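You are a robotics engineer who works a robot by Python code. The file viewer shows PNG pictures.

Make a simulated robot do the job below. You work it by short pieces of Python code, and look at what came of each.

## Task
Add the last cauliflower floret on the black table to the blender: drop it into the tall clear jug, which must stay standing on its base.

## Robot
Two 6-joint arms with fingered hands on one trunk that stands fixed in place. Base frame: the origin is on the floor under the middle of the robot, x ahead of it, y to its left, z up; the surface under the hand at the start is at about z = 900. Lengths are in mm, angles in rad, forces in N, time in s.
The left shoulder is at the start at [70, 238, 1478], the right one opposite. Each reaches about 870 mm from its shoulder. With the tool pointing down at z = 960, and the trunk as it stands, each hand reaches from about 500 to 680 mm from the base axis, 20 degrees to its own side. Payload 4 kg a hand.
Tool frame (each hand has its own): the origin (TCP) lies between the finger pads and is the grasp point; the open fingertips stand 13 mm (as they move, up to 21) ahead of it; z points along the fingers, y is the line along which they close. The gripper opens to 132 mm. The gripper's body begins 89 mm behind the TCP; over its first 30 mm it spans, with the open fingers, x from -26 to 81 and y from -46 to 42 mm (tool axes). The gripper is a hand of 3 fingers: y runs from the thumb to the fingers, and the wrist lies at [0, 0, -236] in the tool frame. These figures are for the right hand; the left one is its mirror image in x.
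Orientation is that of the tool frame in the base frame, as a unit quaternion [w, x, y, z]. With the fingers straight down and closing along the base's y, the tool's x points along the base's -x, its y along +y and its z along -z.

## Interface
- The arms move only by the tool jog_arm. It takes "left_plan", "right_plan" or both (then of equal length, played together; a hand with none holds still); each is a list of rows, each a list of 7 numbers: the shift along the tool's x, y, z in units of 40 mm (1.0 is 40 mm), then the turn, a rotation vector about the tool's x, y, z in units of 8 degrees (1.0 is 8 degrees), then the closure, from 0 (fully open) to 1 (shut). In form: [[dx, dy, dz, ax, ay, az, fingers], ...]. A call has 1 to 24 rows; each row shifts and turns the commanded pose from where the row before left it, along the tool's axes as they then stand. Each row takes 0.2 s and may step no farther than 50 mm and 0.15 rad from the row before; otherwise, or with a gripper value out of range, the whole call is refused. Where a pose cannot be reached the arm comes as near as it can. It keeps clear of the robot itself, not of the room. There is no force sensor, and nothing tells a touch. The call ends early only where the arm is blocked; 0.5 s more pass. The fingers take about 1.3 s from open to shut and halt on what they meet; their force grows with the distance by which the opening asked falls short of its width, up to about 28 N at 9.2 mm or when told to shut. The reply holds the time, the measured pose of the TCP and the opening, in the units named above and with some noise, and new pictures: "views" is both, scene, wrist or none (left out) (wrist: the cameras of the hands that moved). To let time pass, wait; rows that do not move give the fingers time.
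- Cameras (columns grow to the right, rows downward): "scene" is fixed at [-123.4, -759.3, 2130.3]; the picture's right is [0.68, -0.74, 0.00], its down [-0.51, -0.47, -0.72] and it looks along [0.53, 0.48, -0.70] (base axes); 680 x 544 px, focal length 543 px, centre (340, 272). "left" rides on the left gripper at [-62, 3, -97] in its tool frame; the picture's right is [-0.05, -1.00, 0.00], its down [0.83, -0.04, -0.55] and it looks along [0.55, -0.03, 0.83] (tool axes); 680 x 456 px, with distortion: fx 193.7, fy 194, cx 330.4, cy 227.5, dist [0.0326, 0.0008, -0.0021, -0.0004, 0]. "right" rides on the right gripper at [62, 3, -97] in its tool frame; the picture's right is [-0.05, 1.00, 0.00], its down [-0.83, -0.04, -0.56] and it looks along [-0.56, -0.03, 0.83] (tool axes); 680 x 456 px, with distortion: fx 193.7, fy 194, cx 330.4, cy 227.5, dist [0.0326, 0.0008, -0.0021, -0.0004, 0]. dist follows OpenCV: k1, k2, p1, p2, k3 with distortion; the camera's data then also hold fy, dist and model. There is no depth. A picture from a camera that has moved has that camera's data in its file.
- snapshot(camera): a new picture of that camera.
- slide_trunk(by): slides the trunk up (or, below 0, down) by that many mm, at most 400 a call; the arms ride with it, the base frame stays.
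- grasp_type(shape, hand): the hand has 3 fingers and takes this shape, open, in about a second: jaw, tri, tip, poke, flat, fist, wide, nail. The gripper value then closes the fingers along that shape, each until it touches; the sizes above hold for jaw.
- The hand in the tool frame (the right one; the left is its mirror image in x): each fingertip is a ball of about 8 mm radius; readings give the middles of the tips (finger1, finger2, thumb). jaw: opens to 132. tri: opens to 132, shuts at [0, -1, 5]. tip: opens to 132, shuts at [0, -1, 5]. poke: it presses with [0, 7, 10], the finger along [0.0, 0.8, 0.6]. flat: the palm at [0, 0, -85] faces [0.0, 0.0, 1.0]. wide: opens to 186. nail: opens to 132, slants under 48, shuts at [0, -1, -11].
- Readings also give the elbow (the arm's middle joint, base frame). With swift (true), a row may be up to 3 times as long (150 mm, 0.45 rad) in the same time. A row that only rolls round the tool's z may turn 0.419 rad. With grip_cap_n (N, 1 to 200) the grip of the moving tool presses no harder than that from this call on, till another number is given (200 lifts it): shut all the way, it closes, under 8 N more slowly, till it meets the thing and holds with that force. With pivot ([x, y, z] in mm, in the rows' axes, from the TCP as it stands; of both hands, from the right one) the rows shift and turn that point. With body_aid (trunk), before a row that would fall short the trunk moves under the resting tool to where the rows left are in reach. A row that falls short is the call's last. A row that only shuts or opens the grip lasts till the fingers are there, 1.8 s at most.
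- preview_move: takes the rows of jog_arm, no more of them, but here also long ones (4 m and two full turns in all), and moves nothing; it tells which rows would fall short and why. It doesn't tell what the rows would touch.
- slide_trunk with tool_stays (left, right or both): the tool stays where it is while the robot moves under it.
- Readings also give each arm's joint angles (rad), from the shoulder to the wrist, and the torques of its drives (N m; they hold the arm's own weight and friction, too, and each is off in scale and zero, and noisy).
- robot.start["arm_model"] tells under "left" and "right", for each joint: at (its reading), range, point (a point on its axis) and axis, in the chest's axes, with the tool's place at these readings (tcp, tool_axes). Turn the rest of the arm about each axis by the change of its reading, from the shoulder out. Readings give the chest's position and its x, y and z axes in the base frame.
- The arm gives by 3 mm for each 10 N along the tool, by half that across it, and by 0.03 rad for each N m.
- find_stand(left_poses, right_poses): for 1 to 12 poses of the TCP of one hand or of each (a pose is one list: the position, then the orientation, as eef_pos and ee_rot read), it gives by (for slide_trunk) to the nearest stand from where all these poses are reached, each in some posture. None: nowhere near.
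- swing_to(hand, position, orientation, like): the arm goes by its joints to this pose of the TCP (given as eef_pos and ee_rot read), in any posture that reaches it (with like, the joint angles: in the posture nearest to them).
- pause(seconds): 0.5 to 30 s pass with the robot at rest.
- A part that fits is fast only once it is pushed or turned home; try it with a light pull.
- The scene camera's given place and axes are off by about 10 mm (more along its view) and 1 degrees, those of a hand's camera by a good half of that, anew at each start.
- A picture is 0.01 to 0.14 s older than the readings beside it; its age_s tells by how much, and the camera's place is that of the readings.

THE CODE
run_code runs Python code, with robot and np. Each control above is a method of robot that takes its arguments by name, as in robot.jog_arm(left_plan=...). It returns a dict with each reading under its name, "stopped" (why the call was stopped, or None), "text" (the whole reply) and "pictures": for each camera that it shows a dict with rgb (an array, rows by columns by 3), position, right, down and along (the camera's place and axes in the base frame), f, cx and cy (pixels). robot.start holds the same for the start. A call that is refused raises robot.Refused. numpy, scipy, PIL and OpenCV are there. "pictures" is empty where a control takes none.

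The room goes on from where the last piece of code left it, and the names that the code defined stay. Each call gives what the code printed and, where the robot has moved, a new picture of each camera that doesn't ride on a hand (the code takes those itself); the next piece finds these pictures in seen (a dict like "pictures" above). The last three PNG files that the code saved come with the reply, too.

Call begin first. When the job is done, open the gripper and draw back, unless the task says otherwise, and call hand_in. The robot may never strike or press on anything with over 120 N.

Request:
begin()

```text
The code runs in /workdir/runs/start0.
time: 0.0
left_eef_pos: [323.0, 496.5, 1565.6]
left_ee_rot: [-0.001, -0.001, 1.0, 0.0]
left_gripper_width: 131.7
left_shape: jaw
left_fingertips: [[-11.8, 73.8, 4.9], [11.1, 74.0, 4.8], [0.1, -75.1, 3.8]]
left_joint angles: [0.346, 2.276, 0.0, 1.602, -0.859, 1.895, -1.545]
left_joint torques: [3.84, 9.85, -0.37, -3.08, -0.03, -0.05, 0.0]
left_elbow: [26.4, 481.6, 1684.5]
right_eef_pos: [425.7, -451.3, 1547.0]
right_ee_rot: [0.0, 0.0, 1.0, 0.0]
right_gripper_width: 131.9
right_shape: jaw
right_fingertips: [[12.3, 74.3, 5.2], [-11.9, 74.5, 5.0], [0.3, -75.1, 3.9]]
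right_joint angles: [-0.044, 2.553, 0.0, 1.457, -0.588, 1.621, 1.508]
right_joint torques: [5.27, 9.13, -0.02, -5.96, 0.07, 0.03, 0.04]
right_elbow: [113.1, -416.1, 1742.6]
trunk travel left (down, up): [-923.0, 17.0]
chest position: [2.0, 1.0, 1476.4]
chest axes: [[1.0, -0.0002, -0.0014], [0.0002, 1.0, -0.0002], [0.0014, 0.0002, 1.0]]
at 0 s; pictures: scene
```

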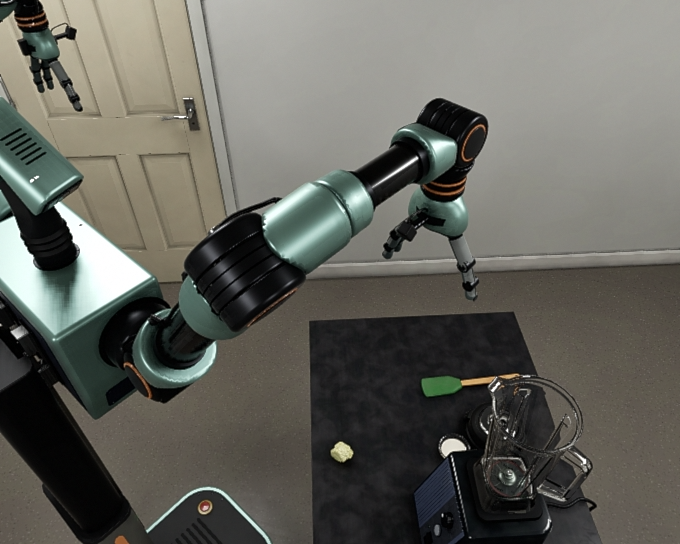

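```python
from PIL import Image
import json
print(robot.start.keys())
def save(p,name,scale=1,crop=None):
    im=Image.fromarray(p['rgb'] if isinstance(p,dict) else p)
    if crop: im=im.crop(crop)
    if scale!=1: im=im.resize((int(im.width*scale),int(im.height*scale)),Image.LANCZOS)
    im.save(name)
s=robot.start['pictures']['scene']
print({k:v for k,v in s.items() if k!='rgb'})
save(s,'s.png',3,(300,300,680,544))
r=robot.snapshot(camera='right')
print(r['text'])
R0=r['pictures']['right']
print({k:v for k,v in R0.items() if k!='rgb'})
save(R0,'r.png',2)
l=robot.snapshot(camera='left')
save(l['pictures']['left'],'l.png',1)
print(robot.start['arm_model'])
```

```text
dict_keys(['stopped', 'text', 'time', 'left_eef_pos', 'left_ee_rot', 'left_gripper_width', 'left_shape', 'left_fingertips', 'left_joint angles', 'left_joint torques', 'left_elbow', 'right_eef_pos', 'right_ee_rot', 'right_gripper_width', 'right_shape', 'right_fingertips', 'right_joint angles', 'right_joint torques', 'right_elbow', 'trunk travel left (down, up)', 'chest position', 'chest axes', 'pictures', 'arm_model'])
{'position': array([-123.4, -759.3, 2130.3]), 'right': array([ 0.6758, -0.7371,  0.    ]), 'down': array([-0.5138, -0.4711, -0.717 ]), 'along': array([ 0.5285,  0.4846, -0.6971]), 'f': 543.0, 'cx': 340.0, 'cy': 272.0, 'age_s': 0.097}
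taken
{'position': array([ 363.2, -448.6, 1644.3]), 'right': array([ 5.280e-02,  9.986e-01, -2.000e-04]), 'down': array([ 0.8317, -0.0439,  0.5535]), 'along': array([ 0.5527, -0.0294, -0.8329]), 'f': 193.7, 'cx': 330.4, 'cy': 227.5, 'fy': 194.0, 'dist': array([ 0.0326,  0.0008, -0.0021, -0.0004,  0.    ]), 'model': 'radial', 'age_s': 0.116}
{'left': {'at': [0.34505, 2.27504, 0.0, 1.60274, -0.858, 1.89473, -1.54531], 'range': [[-1.15192, 2.96706], [-0.40143, 2.56563], [0.0, 0.0], [0.03491, 2.51327], [-2.86234, 2.86234], [-2.00713, 2.00713], [-3.00197, 3.00197]], 'point': [[67.9, 167.6, 0.6], [67.9, 237.4, 0.6], [46.7, 310.6, 59.2], [25.6, 481.6, 206.0], [115.5, 501.9, 256.8], [318.6, 496.7, 325.5], [318.8, 496.7, 270.5]], 'axis': [[0.0, -1.0, -0.0002], [0.9406, -0.0001, 0.3396], [0.0, 0.0, 0.0], [0.2588, 0.6476, -0.7167], [-0.9471, 0.0243, -0.32], [0.0256, 0.9997, 0.0002], [-0.0019, -0.0001, 1.0]], 'slides': [False, False, False, False, False, False, False], 'tcp': [319.1, 496.7, 89.1], 'tool_axes': [[-1.0, 0.0001, -0.0019], [0.0001, 1.0, 0.0001], [0.0019, 0.0001, -1.0]]}, 'right': {'at': [-0.04363, 2.55342, 0.0, 1.45665, -0.58835, 1.62176, 1.50762], 'range': [[-1.15192, 2.96706], [-0.40143, 2.56563], [0.0, 0.0], [0.03491, 2.51327], [-2.86234, 2.86234], [-2.00713, 2.00713], [-3.00197, 3.00197]], 'point': [[67.9, -168.2, 0.5], [67.9, -238.0, 0.5], [71.3, -291.4, 80.4], [109.0, -415.9, 265.6], [207.3, -438.8, 295.8], [421.0, -452.3, 307.1], [421.1, -452.3, 252.1]], 'axis': [[0.0, -1.0, -0.0002], [-0.9991, 0.0, 0.0421], [0.0, 0.0, 0.0], [0.0234, 0.8318, 0.5546], [0.9966, -0.0632, 0.0528], [0.0632, 0.998, 0.0004], [0.0019, 0.0003, -1.0]], 'slides': [False, False, False, False, False, False, False], 'tcp': [421.5, -452.3, 70.8], 'tool_axes': [[-1.0, 0.0001, -0.0019], [0.0001,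 1.0, 0.0003], [0.0019, 0.0003, -1.0]]}}
at 0 s; pictures: s.png, r.png, l.png
```

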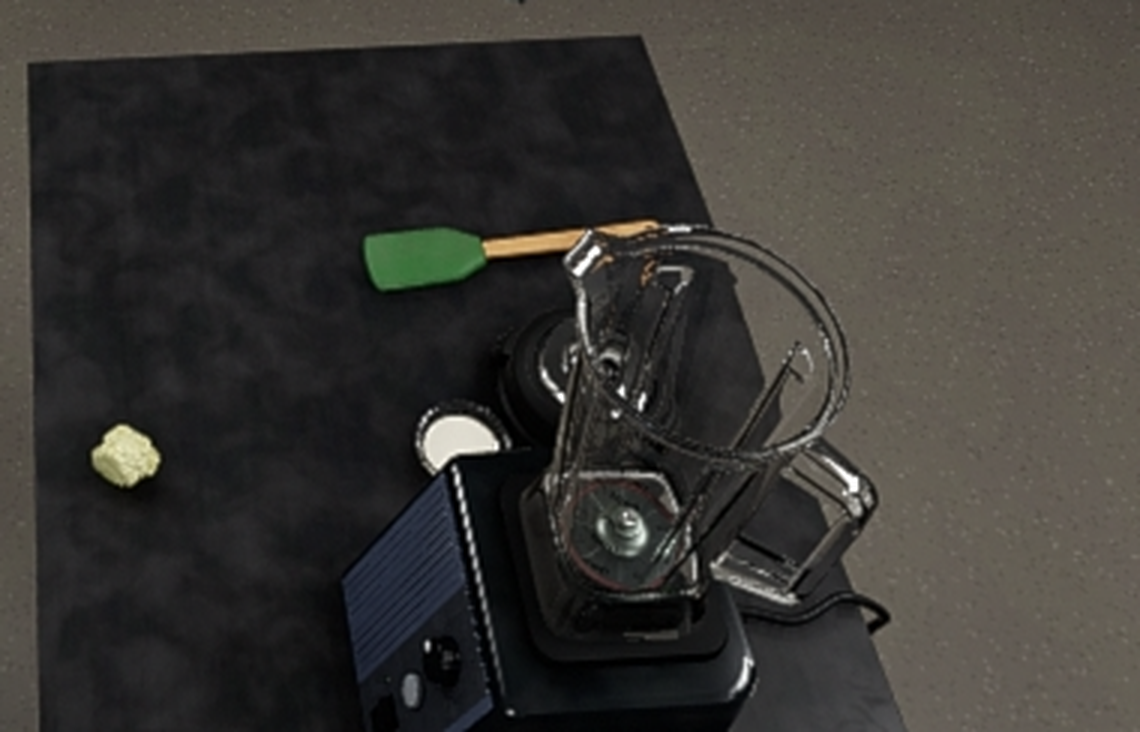

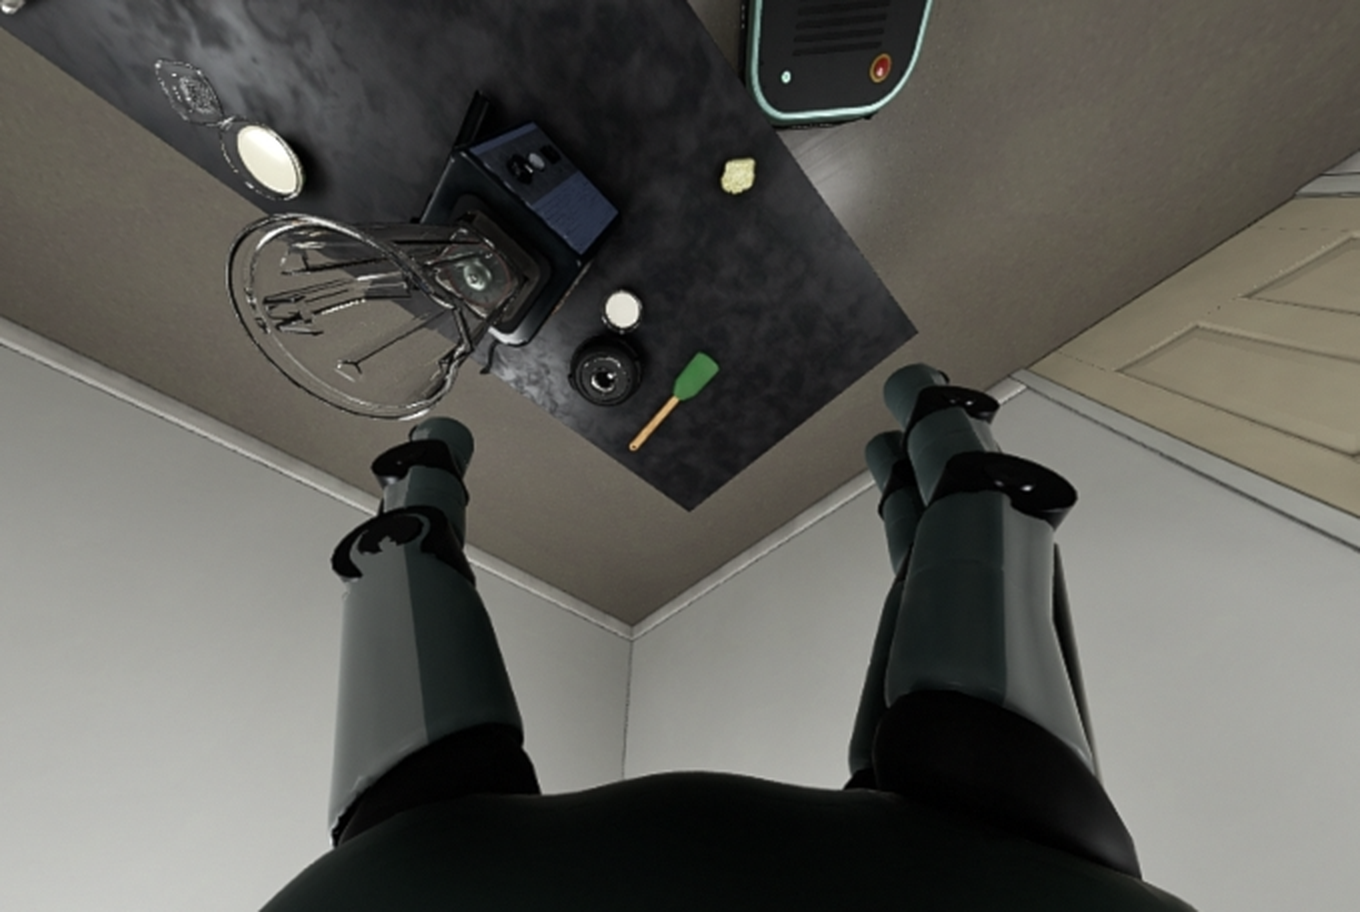

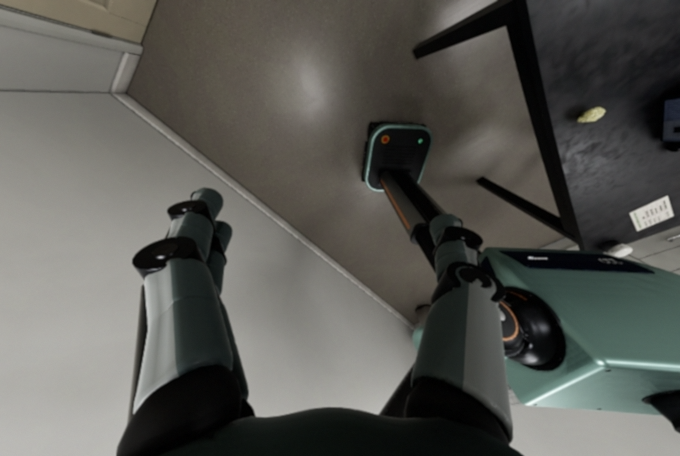

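```python
import cv2
from scipy.spatial.transform import Rotation as Rot
L0=l['pictures']['left']; S0=s
def ray(p,u,v):
    fx=p['f']; fy=p.get('fy',fx)
    if 'dist' in p:
        K=np.array([[fx,0,p['cx']],[0,fy,p['cy']],[0,0,1]])
        x,y=cv2.undistortPointsIter(np.array([[[u,v]]],float),K,np.array(p['dist']),None,None,(3,100,1e-9))[0,0]
    else:
        x,y=(u-p['cx'])/fx,(v-p['cy'])/fy
    d=x*np.array(p['right'])+y*np.array(p['down'])+np.array(p['along'])
    return np.array(p['position'],float),d/np.linalg.norm(d)
def proj(p,X):
    X=np.atleast_2d(X).astype(float)-np.array(p['position'])
    C=np.c_[X@p['right'],X@p['down'],X@p['along']]
    fx=p['f']; fy=p.get('fy',fx)
    K=np.array([[fx,0,p['cx']],[0,fy,p['cy']],[0,0,1]])
    return cv2.projectPoints(C,np.zeros(3),np.zeros(3),K,np.array(p.get('dist',np.zeros(5)),float))[0][:,0]
def tri(*obs):
    A=np.zeros((3,3));b=np.zeros(3);rs=[]
    for p,u,v in obs:
        o,d=ray(p,u,v);M=np.eye(3)-np.outer(d,d);A+=M;b+=M@o;rs.append((o,M))
    X=np.linalg.solve(A,b)
    return X.round(1),[round(float(np.linalg.norm(M@(X-o))),1) for o,M in rs]
def onz(p,u,v,z):
    o,d=ray(p,u,v);return (o+d*(z-o[2])/d[2]).round(1)
print('floret',tri((S0,342,452),(R0,369,88)),tri((S0,342,452),(R0,369,88),(L0,591,115)))
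print('corner1',tri((S0,309.5,321),(R0,459,166)))
print('corner2',tri((S0,513.5,312),(R0,345.5,256)))
print('spat',tri((S0,440,386),(R0,348,188)))
print('spout',tri((S0,494,384),(R0,234,172)))
print('blade',tri((S0,508,475),(R0,238,137)))
save(R0,'r.png',5,(100,30,340,230))
save(L0,'l.png',4,(480,0,680,300))
```

```text
floret (array([ 350.2, -330.1,  901.7]), [1.1, 1.1]) (array([ 352.6, -333.7,  913.2]), [6.0, 3.8, 8.6])
corner1 (array([623.4,  53.8, 849.6]), [0.3, 0.3])
corner2 (array([1038. , -406.9,  897.5]), [0.1, 0.1])
spat (array([ 673.9, -393.1,  889.7]), [0.6, 0.6])
spout (array([ 446.3, -596.3, 1351.9]), [3.6, 3.6])
blade (array([ 434.7, -674.5, 1137. ]), [3.7, 3.7])
at 0 s; pictures: r.png, l.png
```

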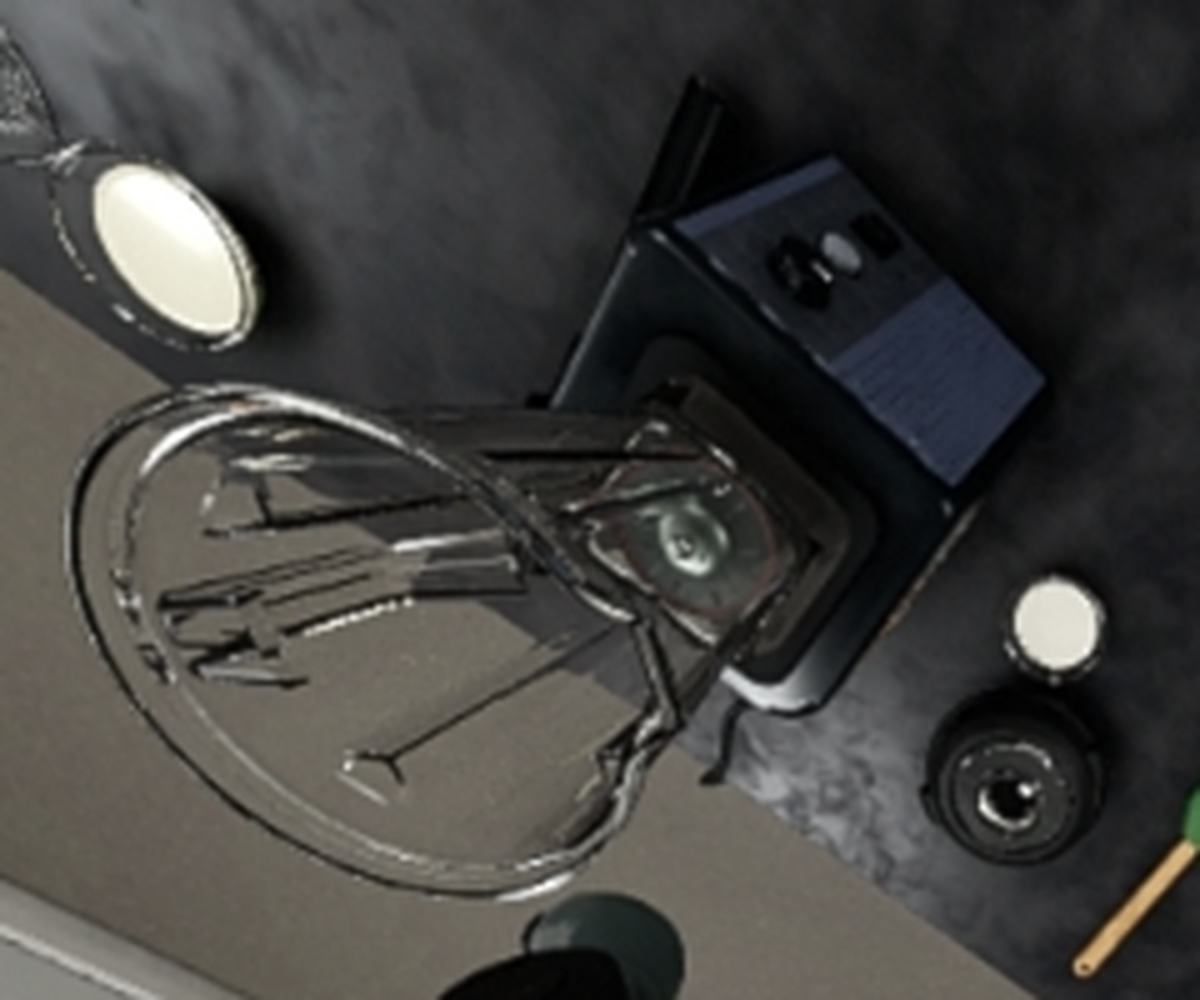

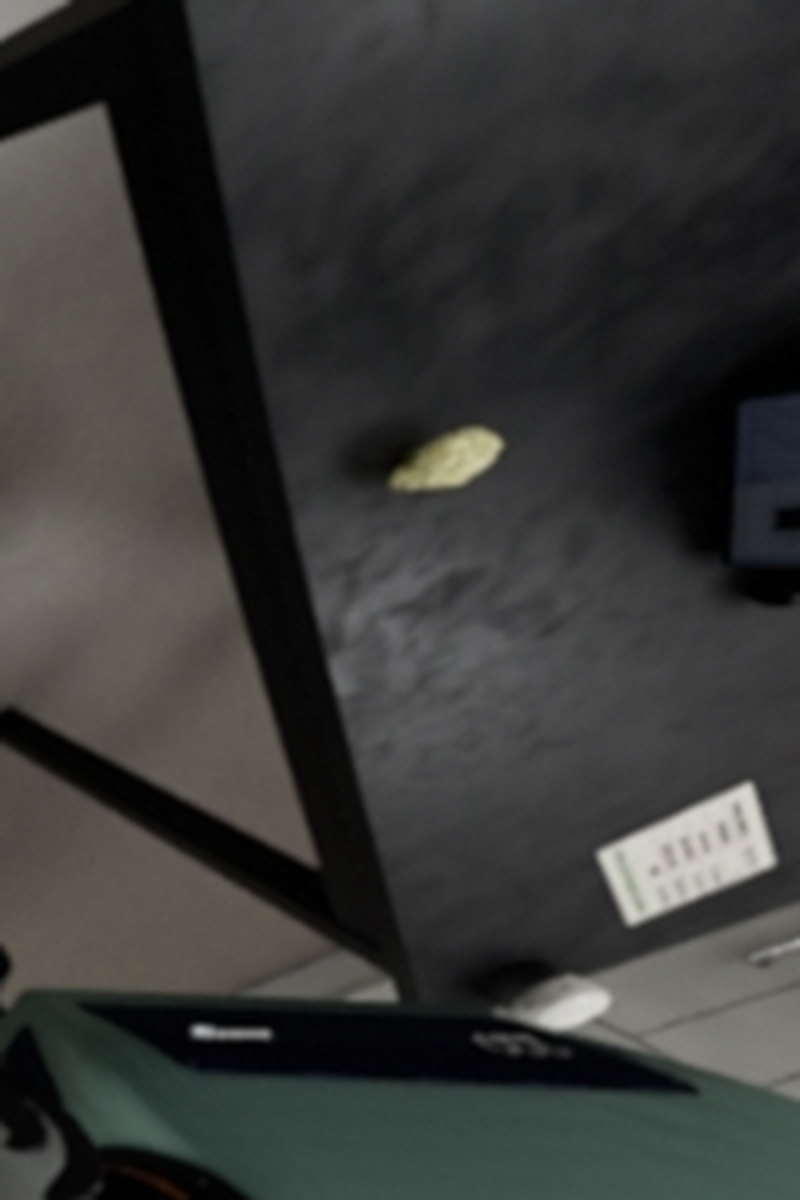

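```python
from scipy.optimize import least_squares
ptsR=[(100+x/5,30+y/5) for x,y in [(70,520),(90,445),(150,402),(230,386),(330,405),(420,447),(500,505),(90,630),(150,730),(250,820),(350,870),(470,895),(560,880),(615,830)]]
ptsS=[(300+x/3,300+y/3) for x,y in [(690,227),(760,247),(820,295),(848,365),(830,428),(770,457),(700,453),(640,425),(598,375),(580,320)]]
def res(q,obs):
    out=[]
    for p,pts in obs:
        for u,v in pts:
            X=onz(p,u,v,q[2]) ; o,d=ray(p,u,v); X=o+d*(q[2]-o[2])/d[2]
            out.append(np.hypot(X[0]-q[0],X[1]-q[1])-q[3])
    return out
f=least_squares(res,[430,-680,1360,80],args=([(R0,ptsR),(S0,ptsS)],))
print(f.x,np.round(f.fun,1))
def quat(R): 
    q=Rot.from_matrix(R).as_quat(); return [float(q[3]),*map(float,q[:3])]
def mat(q): return Rot.from_quat([q[1],q[2],q[3],q[0]]).as_matrix()
Rd=np.diag([-1.,1,-1])
def Rz(a): return Rot.from_euler('z',a,degrees=True).as_matrix()
for yaw in [-90,-45,0,45,90]:
    q=quat(Rz(yaw)@Rd)
    print(yaw,robot.find_stand(right_poses=[[350,-332,915]+q])['text'])
    print(yaw,robot.find_stand(right_poses=[[435,-680,1400]+q])['text'])
    print(yaw,robot.find_stand(right_poses=[[350,-332,915]+q,[435,-680,1400]+q])['text'])
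```

```text
[ 436.57021855 -676.06308795 1359.09352543   70.12231037] [-0.8  0.2 -0.1  0.4  0.3  0.2  0.3 -0.4  0.5  0.1 -1.5 -1.8 -0.4 -0.2
  1.2  1.4  1.4 -0.   0.7 -0.5  0.2  1.2 -1.  -1.1]
-90 by: 0.0
-90 by: 0.0
-90 by: 0.0
-45 by: 0.0
-45 by: 0.0
-45 by: 0.0
0 by: 0.0
0 by: 0.0
0 by: 0.0
45 by: 0.0
45 by: 0.0
45 by: 0.0
90 by: 0.0
90 by: 0.0
90 by: 0.0
at 0 s; pictures: scene
```

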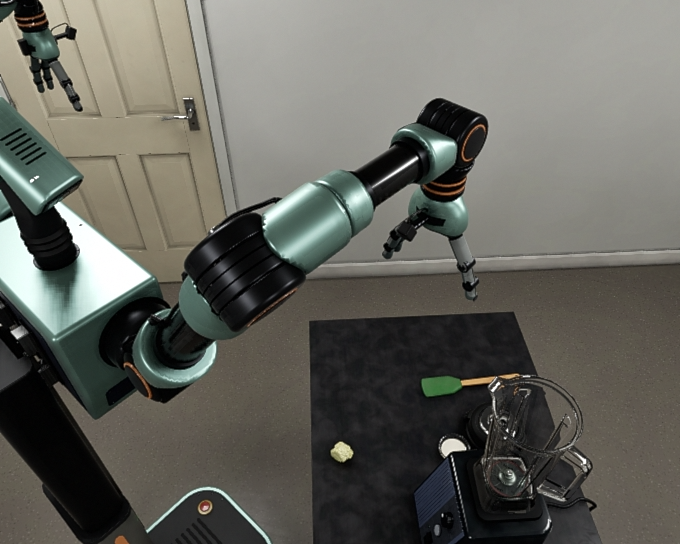

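```python
last={'r':robot.start}
def cur():
    r=last['r']; return np.array(r['right_eef_pos'],float),mat(np.array(r['right_ee_rot'])/np.linalg.norm(r['right_ee_rot']))
cmd={'p':cur()[0],'R':Rd.copy()}
def rows_to(p,R,g,step=30,astep=0.1,p0=None,R0_=None):
    p0=cmd['p'] if p0 is None else p0; Ra=cmd['R'] if R0_ is None else R0_
    p=np.array(p,float)
    rv=Rot.from_matrix(Ra.T@R).as_rotvec()
    n=max(1,int(np.ceil(max(np.linalg.norm(p-p0)/step,np.linalg.norm(rv)/astep))))
    rows=[];Rc=Ra.copy()
    for i in range(n):
        d=Rc.T@((p-p0)/n)
        rows.append([*map(float,d/40),*map(float,np.degrees(rv/n)/8),g])
        Rc=Rc@Rot.from_rotvec(rv/n).as_matrix()
    return rows
def show(r):
    print('stopped',r['stopped'],'pos',r['right_eef_pos'],'rot',r['right_ee_rot'],'w',r['right_gripper_width'],'elbow',r['right_elbow'],'\n q',r['right_joint angles'],'tau',r['right_joint torques'],'chest',r['chest position'],'tips',r['right_fingertips'])
def go(p,R,g,step=30,astep=0.1,views='both',**kw):
    rows=rows_to(p,R,g,step,astep)
    for i in range(0,len(rows),24):
        r=robot.jog_arm(right_plan=rows[i:i+24],views=views,**kw)
        last['r']=r
        if r['stopped']: 
            print(r['text']); cmd['p'],cmd['R']=cur(); return r
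    cmd['p']=np.array(p,float);cmd['R']=R.copy()
    show(r); return r
print(robot.preview_move(right_plan=rows_to([350,-332,1200],Rd,0))['text'])
print(robot.preview_move(right_plan=rows_to([350,-332,915],Rd,0,step=40))['text'])
```

```text
every row is in reach
right fingertips at the last pose, as now bent (base frame): [[337.0, -258.0, 1195.0], [361.0, -258.0, 1195.0], [349.0, -407.0, 1196.0]]
right hand would fall short: row 15, 16, 17 (row 15: joint 1, 2, 6 at its end (1 is at the shoulder); short by 24.0 mm and 0.0 rad; another posture of the arm reaches the last pose; with body_aid the robot looks for a place from which the rows are in reach)
right fingertips at the last pose, as now bent (base frame): [[336.0, -259.0, 910.0], [360.0, -259.0, 910.0], [348.0, -408.0, 911.0]]
at 0 s; pictures: scene
```

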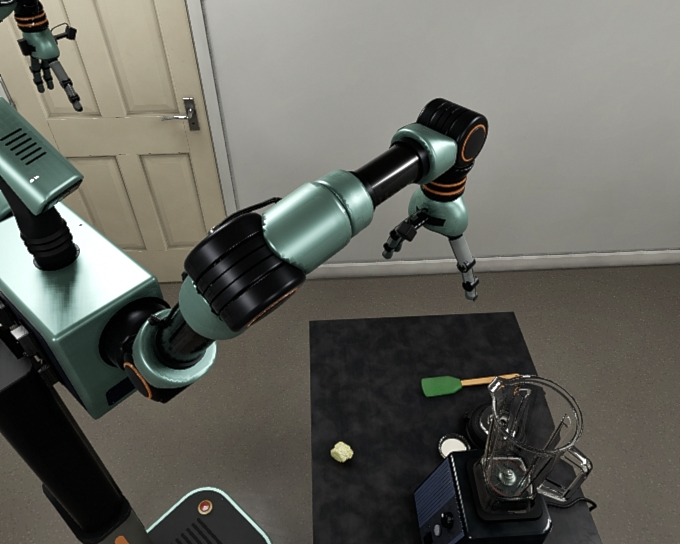

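```python
r=go([350,-332,1250],Rd,0)
R1=r['pictures']['right']
save(R1,'r.png',2)
```

```text
stopped None pos [348.9, -332.5, 1249.6] rot [0.0, 0.0, 1.0, 0.0] w 131.9 elbow [137.0, -504.9, 1644.8] 
 q [-0.197, 2.152, 0.0, 2.37, -1.29, 1.021, 2.351] tau [4.99, 8.8, -0.3, -2.02, -0.03, 0.14, 0.15] chest [2.3, 1.3, 1476.4] tips [[12.3, 74.3, 5.2], [-11.9, 74.5, 5.0], [0.3, -75.1, 3.9]]
at 3 s; pictures: scene, r.png
```

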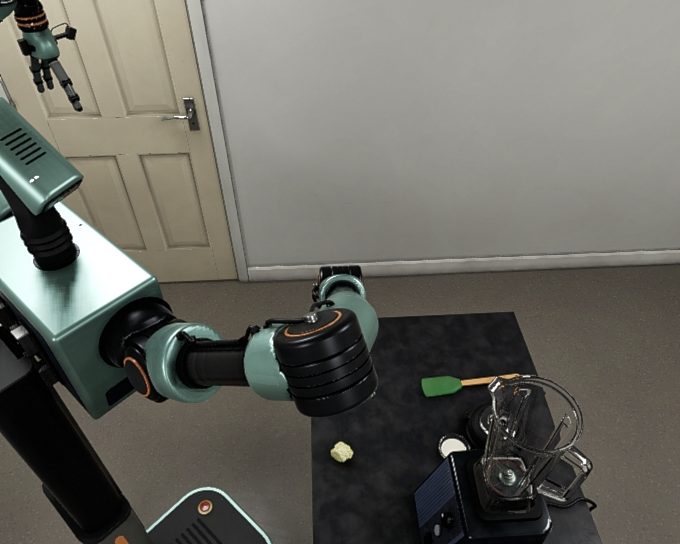

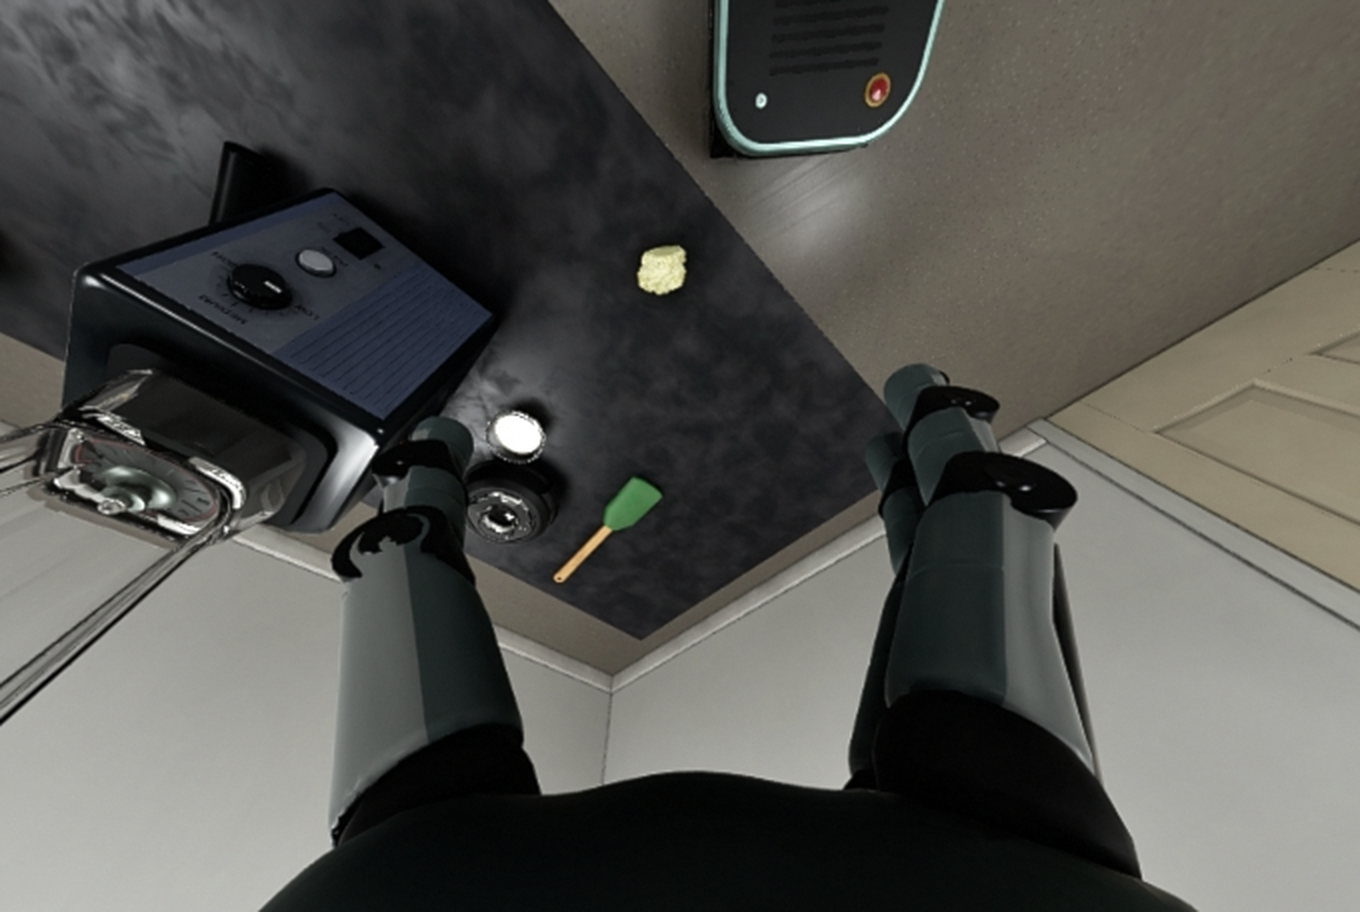

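```python
print(tri((R0,369,88),(R1,331,135),(S0,342,452)))
r=robot.slide_trunk(by=-200); last['r']=r; show(r)
cmd['p']=cmd['p']+[0,0,-200]
R2=robot.snapshot(camera='right')['pictures']['right']
save(R2,'r.png',2)
save(R2,'r2.png',8,(280,100,390,210))
```

```text
(array([ 351.3, -330.7,  902.9]), [2.0, 2.5, 1.3])
stopped None pos [350.0, -333.6, 1051.7] rot [0.0, 0.0, 1.0, -0.001] w 131.9 elbow [135.5, -504.3, 1447.4] 
 q [-0.199, 2.159, 0.0, 2.37, -1.286, 1.016, 2.349] tau [4.48, 8.26, -0.19, -2.54, -0.02, -0.13, 0.1] chest [1.8, -0.5, 1278.3] tips [[12.3, 74.3, 5.2], [-11.9, 74.5, 5.0], [0.3, -75.1, 3.9]]
at 6 s; pictures: scene, r.png, r2.png
```

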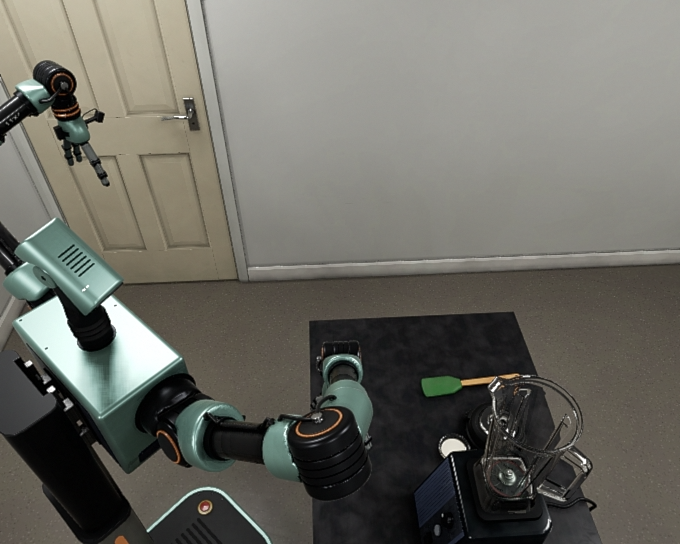

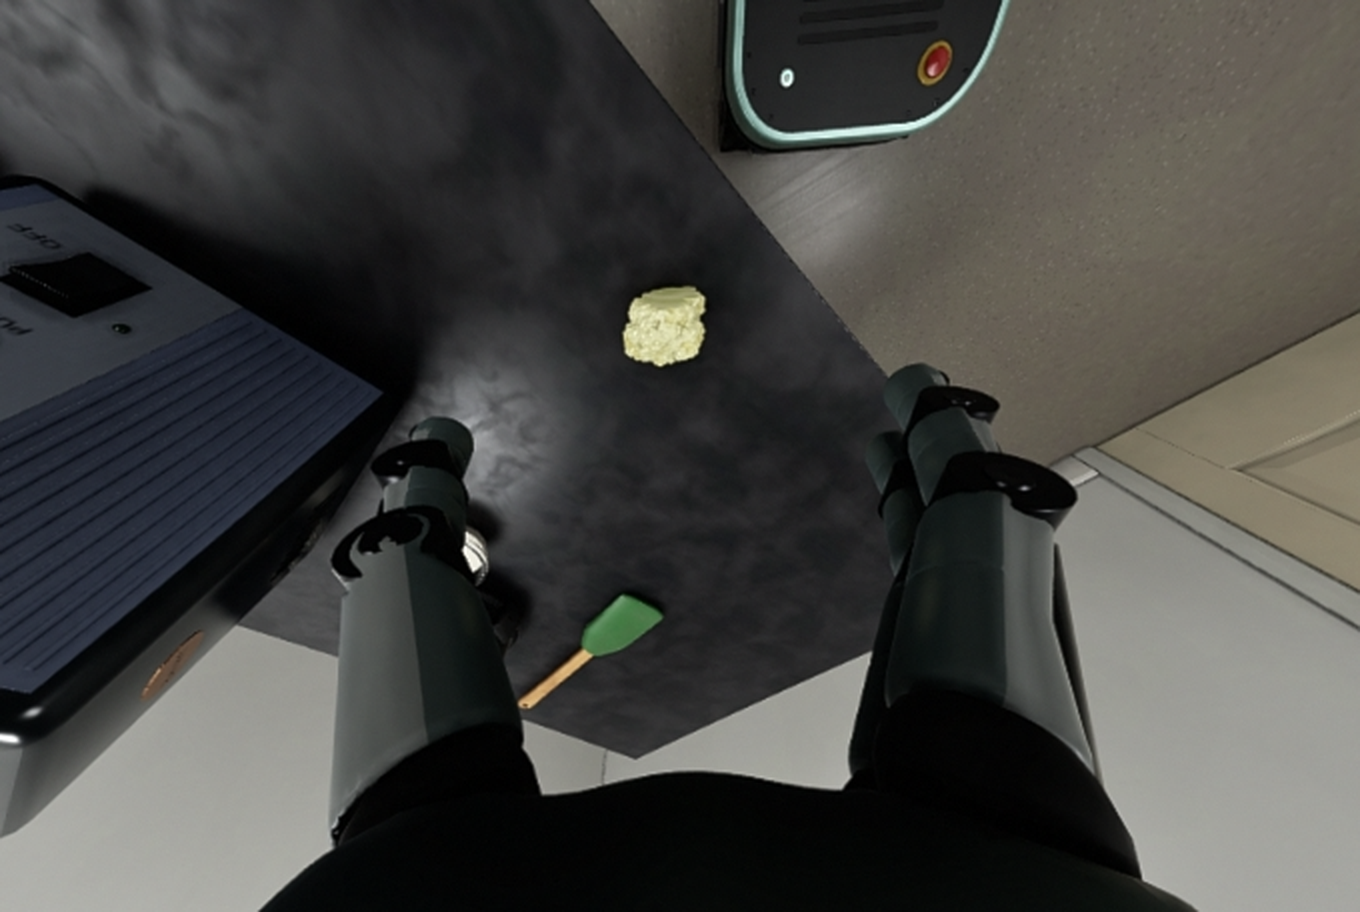

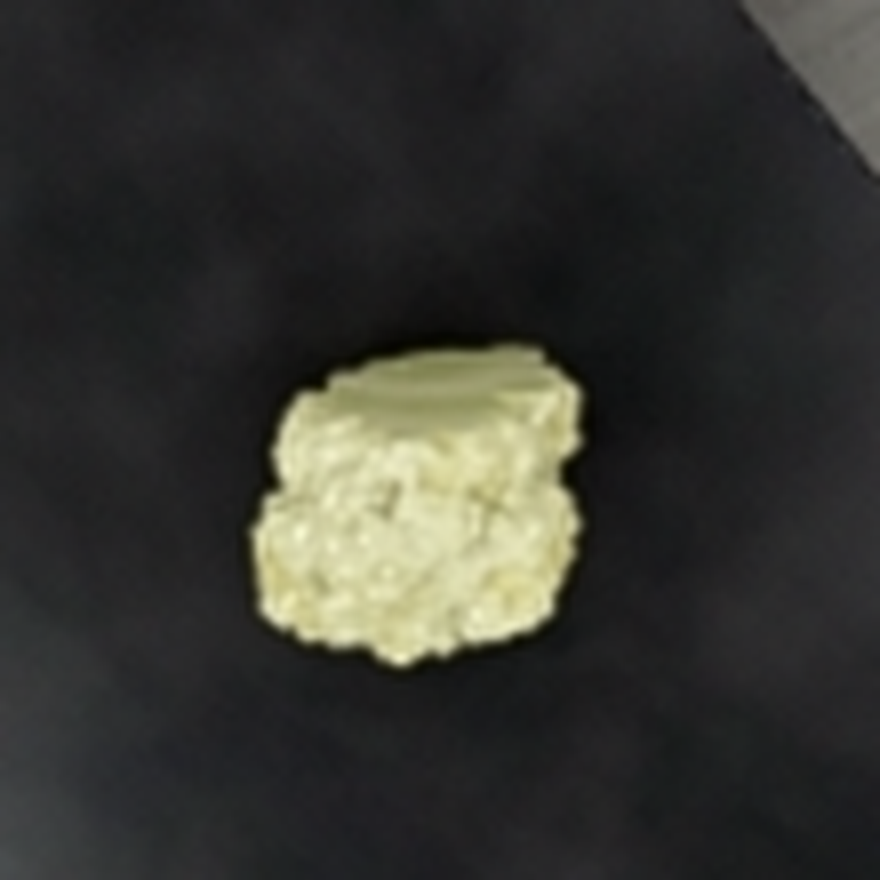

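```python
cmd['p']=cur()[0]
V=[R2]
for p in [[350,-250,1030],[430,-300,1020],[350,-332,1000]]:
    print(robot.preview_move(right_plan=rows_to(p,Rd,0))['text'].split('\n')[0])
    r=go(p,Rd,0,views='wrist')
    V.append(robot.snapshot(camera='right')['pictures']['right'])
def mask(p,guess=[351,-331,905],rad=45):
    c=proj(p,guess)[0]
    im=p['rgb'].astype(int)
    m=((im[...,1]>110)&(im[...,1]-im[...,2]>12)&(im[...,0]>im[...,1]-25)).astype(np.uint8)
    n,lab,st,cen=cv2.connectedComponentsWithStats(m)
    best=min([i for i in range(1,n) if st[i,4]>60],key=lambda i:np.linalg.norm(cen[i]-c))
    mm=(lab==best).astype(np.uint8)
    cs,_=cv2.findContours(mm,cv2.RETR_EXTERNAL,cv2.CHAIN_APPROX_NONE)
    cv2.drawContours(mm,cs,-1,1,-1)
    ys,xs=np.nonzero(mm)
    return mm,(xs.mean(),ys.mean())
obs=[(p,*mask(p)[1]) for p in V]
print([o[1:] for o in obs]); print(tri(*obs))
tiles=[]
for p,u,v in obs:
    u=int(u);v=int(v)
    tiles.append(np.array(Image.fromarray(p['rgb']).crop((u-50,v-50,u+50,v+50)).resize((500,500),Image.LANCZOS)))
Image.fromarray(np.vstack([np.hstack(tiles[:2]),np.hstack(tiles[2:])])).save('t.png')
save(V[1],'v1.png',2);save(V[2],'v2.png',2)
```

```text
right hand would fall short: row 2, 3 (row 2: joint 2 at its end (1 is at the shoulder); short by 18.0 mm and 0.0 rad; the last pose is in reach with the trunk moved by 200.0 mm; with body_aid the robot looks for a place from which the rows are in reach)
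stopped None pos [348.2, -295.1, 1040.3] rot [0.0, 0.001, 1.0, -0.001] w 131.9 elbow [186.0, -412.7, 1520.1] 
 q [-0.33, 2.569, 0.0, 2.41, -1.056, 0.632, 2.327] tau [6.12, 5.19, -0.26, -2.85, 0.03, 0.08, 0.01] chest [1.7, -0.8, 1278.3] tips [[12.3, 74.3, 5.2], [-11.9, 74.5, 5.0], [0.3, -75.1, 3.9]]
every row is in reach
stopped None pos [428.9, -344.0, 1029.7] rot [0.0, 0.0, 1.0, 0.0] w 131.9 elbow [223.3, -417.4, 1500.9] 
 q [-0.494, 2.552, 0.0, 2.086, -0.88, 0.688, 2.016] tau [7.34, 6.2, -0.2, -3.09, -0.03, -0.05, 0.11] chest [1.8, 1.8, 1277.6] tips [[12.3, 74.3, 5.2], [-11.9, 74.5, 5.0], [0.3, -75.1, 3.9]]
right hand would fall short: row 3 (row 3: the arm can't take that pose from this posture; short by 10.0 mm and 0.0 rad; the last pose is in reach with the trunk moved by 100.0 mm; with body_aid the robot looks for a place from which the rows are in reach)
stopped None pos [357.6, -372.5, 1012.0] rot [0.0, 0.0, 1.0, 0.001] w 132.0 elbow [98.2, -559.2, 1273.2] 
 q [-0.101, 1.571, 0.0, 2.286, -1.635, 1.492, 2.288] tau [3.88, 11.81, -0.12, 0.72, 0.07, -0.08, 0.08] chest [1.3, 2.1, 1277.6] tips [[12.3, 74.3, 5.2], [-11.9, 74.5, 5.0], [0.3, -75.1, 3.9]]
[(np.float64(332.19305019305017), np.float64(162.65791505791506)), (np.float64(295.62884333821376), np.float64(167.1654465592972)), (np.float64(340.5896822685343), np.float64(70.8742740006833)), (np.float64(372.7218124341412), np.float64(162.61116965226554))]
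(array([ 349.7, -331.6,  920.2]), [1.6, 2.5, 2.0, 1.5])
at 11 s; pictures: scene, t.png, v1.png, v2.png
```

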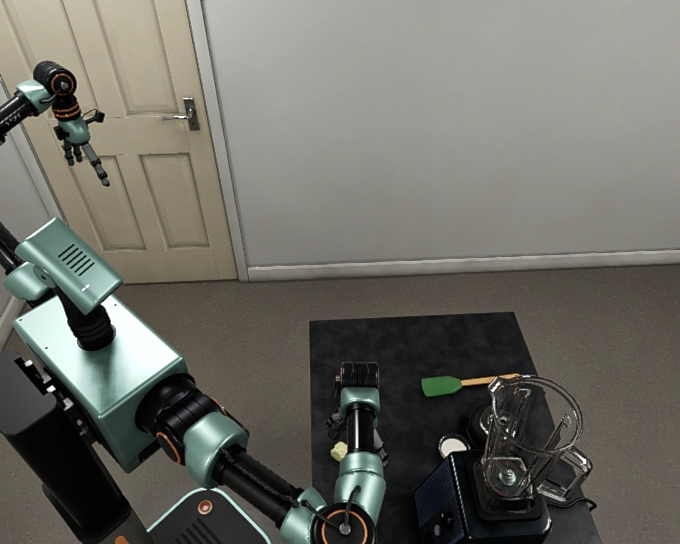

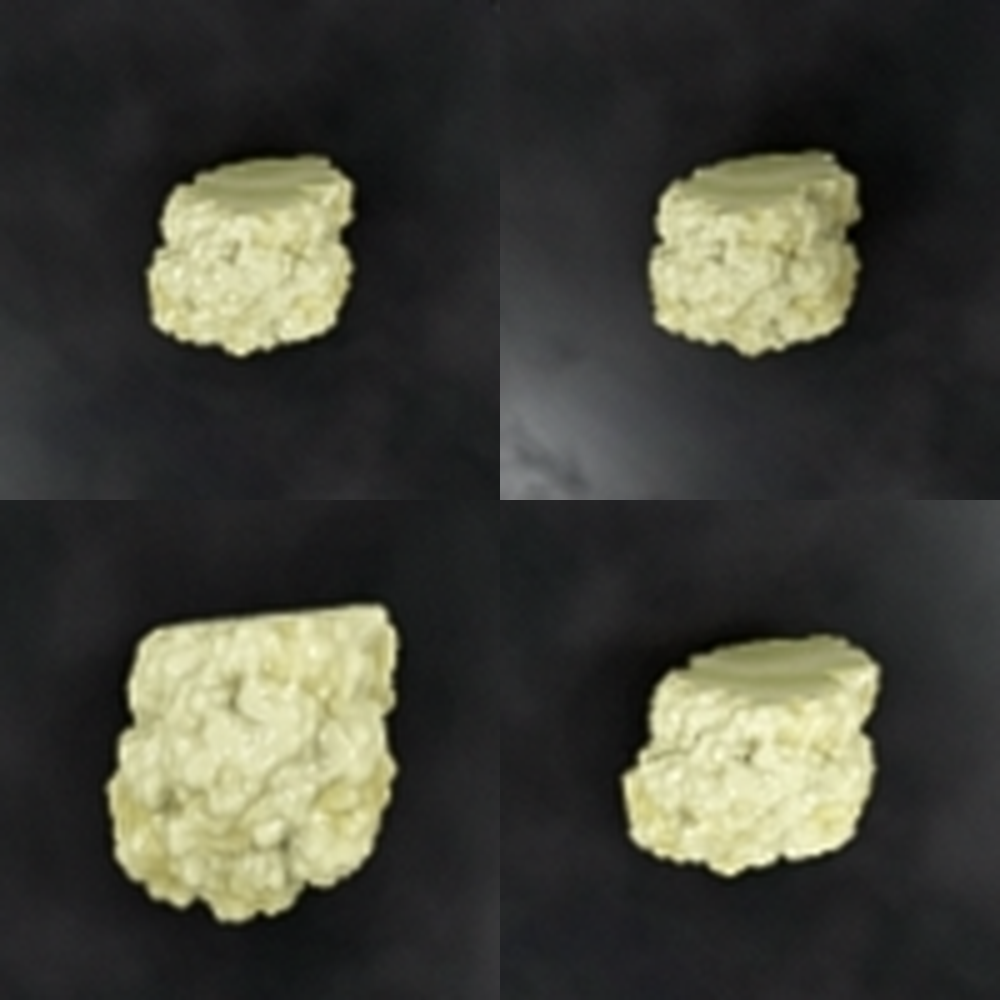

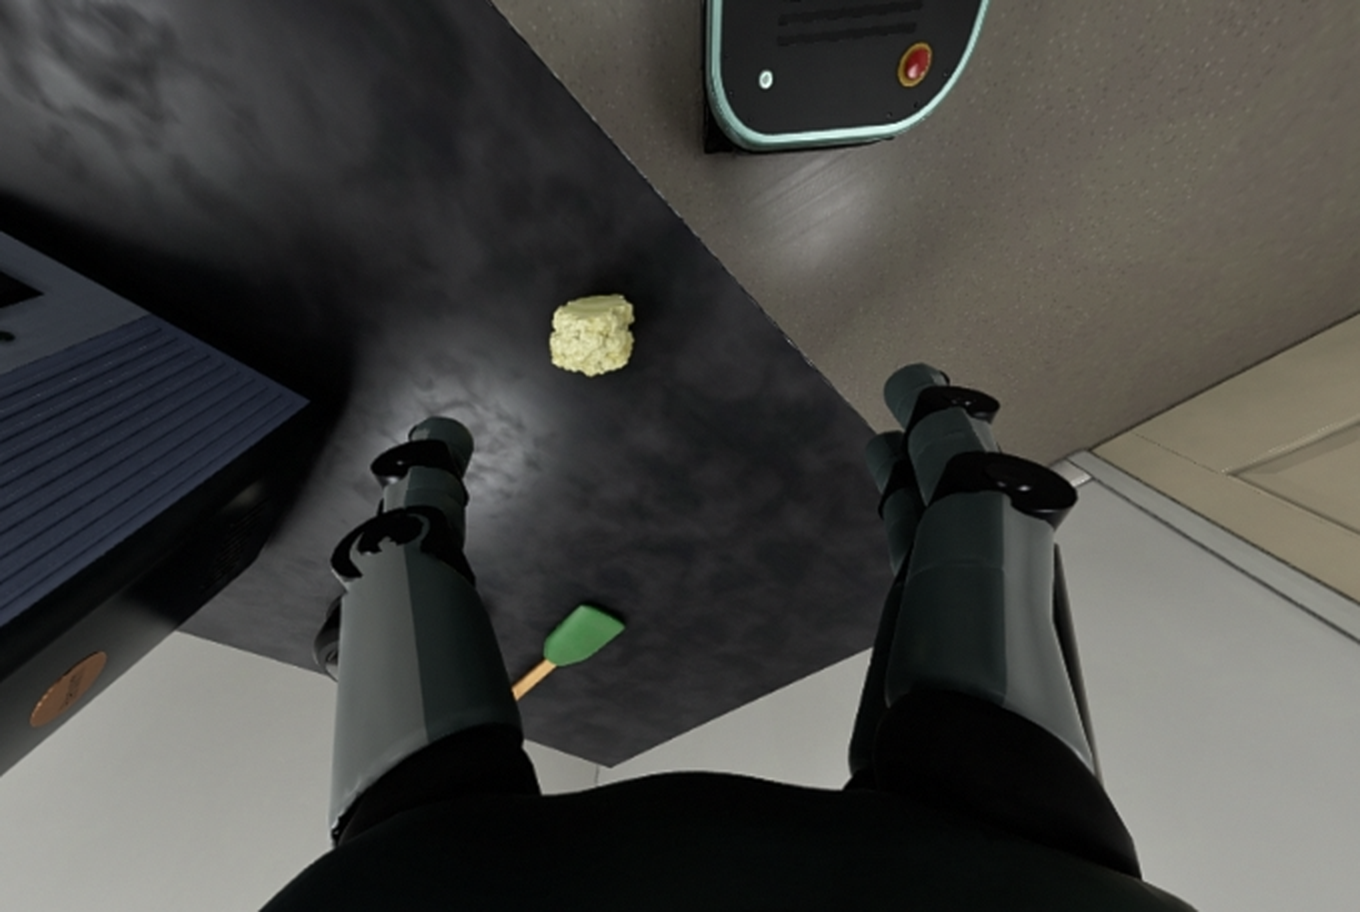

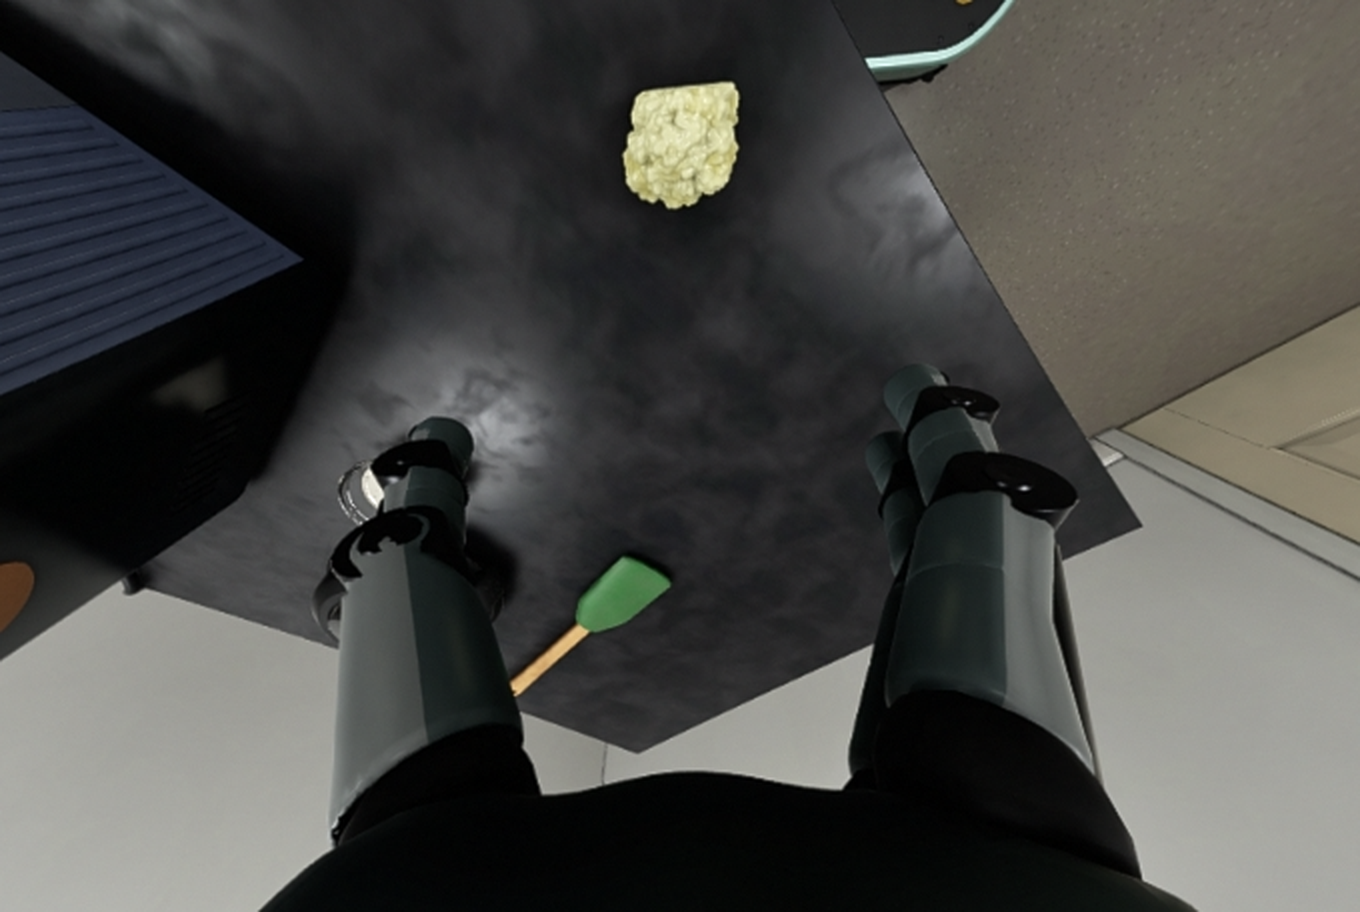

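```python
am=robot.start['arm_model']['right']
at=np.array(am['at']);pt=np.array(am['point']);ax=np.array(am['axis']);rng=np.array(am['range'])
def fk(q):
    R=np.eye(3);t=np.zeros(3);P=[]
    for i in range(7):
        P.append(R@pt[i]+t)
        if i==2: continue
        Ri=Rot.from_rotvec(ax[i]/np.linalg.norm(ax[i])*(q[i]-at[i])).as_matrix()
        t=t+R@(pt[i]-Ri@pt[i]);R=R@Ri
    return R@np.array(am['tcp'])+t,R@np.array(am['tool_axes']).T,np.array(P)
r=last['r']
p,R,P=fk(r['right_joint angles']);print(p+r['chest position'],r['right_eef_pos'],P[3]+r['chest position'],r['right_elbow'])
idx=[0,1,3,4,5,6]
def ik(p,R,cz,q0):
    def f(x):
        q=np.zeros(7);q[idx]=x;a,B,_=fk(q)
        return np.r_[a+[2,1,cz]-p,200*Rot.from_matrix(B.T@R).as_rotvec()]
    s=least_squares(f,np.clip(np.array(q0)[idx],rng[idx,0]+1e-3,rng[idx,1]-1e-3),bounds=(rng[idx,0],rng[idx,1]))
    q=np.zeros(7);q[idx]=s.x
    return q,np.linalg.norm(s.fun)
for cz in [1200,1240,1278,1320,1360,1400,1440,1476]:
    for z in [1000,915]:
        q,e=ik(np.array([350,-332,z]),Rd,cz,r['right_joint angles'])
        print(cz,z,q.round(2),round(e,1),(fk(q)[2][3]+[2,1,cz]).round())
print('blender corner',tri((V[0],191.5,195.5),(V[1],155,201),(V[2],151.5,129.5),(R1,248,159)))
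print('table corner',tri((V[2],571,263),(R0,459,166)), tri((V[2],319,376),(R0,345.5,256),(R1,321,320)))
print('spatula corner',tri((V[2],335.5,291),(R0,360,185),(R1,331.5,247),(V[0],332,308)))
# floret features
def tp(i,x,y):
    p,u,v=obs[i]; return (p,int(u)-50+(x%500)/5-0.4,int(v)-50+(y%500)/5-0.4)
print('dimple',tri(tp(0,235,255),tp(1,718,255),tp(2,235,693),tp(3,748,752)))
print('tip',tri(tp(0,242,355),tp(1,755,355),tp(2,232,920),tp(3,730,875)))
```

```text
[ 355.97274582 -371.36375451 1013.20425539] [357.6, -372.5, 1012.0] [  98.95719047 -556.40154242 1275.10856292] [98.2, -559.2, 1273.2]
1200 1000 [-0.12  2.21  0.    2.36 -1.18  1.04  2.29] 0.0 [ 123. -495. 1385.]
1200 915 [ 0.06  0.98  0.    2.36 -1.97  2.01  2.28] 2.9 [ 110. -504. 1025.]
1240 1000 [-0.26  2.18  0.    2.37 -1.31  0.96  2.37] 0.0 [ 145. -499. 1411.]
1240 915 [-0.02  0.86  0.    2.32 -2.14  2.01  2.18] 1.2 [  95. -480. 1031.]
1278 1000 [ 0.07  1.    0.    2.36 -1.94  2.01  2.3 ] 3.2 [ 113. -507. 1109.]
1278 915 [-0.09  0.75  0.    2.27 -2.31  1.99  2.07] 0.0 [  79. -455. 1042.]
1320 1000 [-0.02  0.88  0.    2.33 -2.12  2.01  2.2 ] 1.5 [  97. -484. 1115.]
1320 915 [-0.15  0.65  0.    2.2  -2.45  1.93  1.96] 0.0 [  62. -430. 1063.]
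1360 1000 [-0.08  0.76  0.    2.28 -2.3   1.99  2.08] 0.0 [  81. -457. 1126.]
1360 915 [-0.19  0.55  0.    2.12 -2.57  1.85  1.86] 0.0 [  49. -406. 1087.]
1400 1000 [-0.14  0.66  0.    2.21 -2.44  1.94  1.97] 0.0 [  64. -433. 1145.]
1400 915 [-0.21  0.47  0.    2.03 -2.67  1.77  1.78] 0.0 [  39. -383. 1115.]
1440 1000 [-0.18  0.57  0.    2.13 -2.56  1.86  1.87] 0.0 [  50. -409. 1169.]
1440 915 [-0.22  0.41  0.    1.92 -2.74  1.67  1.71] 0.0 [  35. -364. 1147.]
1476 1000 [-0.21  0.49  0.    2.05 -2.65  1.79  1.8 ] 0.0 [  41. -388. 1194.]
1476 915 [-0.22  0.35  0.    1.81 -2.8   1.58  1.65] 0.0 [  35. -348. 1176.]
blender corner (array([ 386.7, -514.1,  914. ]), [3.1, 2.3, 1.1, 4.3])
table corner (array([610.3,  26.1, 892.6]), [1.2, 1.2]) (array([1045.3, -407.6,  889.4]), [2.4, 1.2, 1.4])
spatula corner (array([ 659.8, -345.6,  896.1]), [1.4, 1.1, 1.6, 0.2])
dimple (array([ 344.3, -335.7,  937.9]), [1.6, 2.5, 1.8, 0.7])
tip (array([ 372. , -335.5,  923.3]), [1.6, 1.7, 1.6, 1.4])
at 11 s; pictures: none, as the robot has not moved
```

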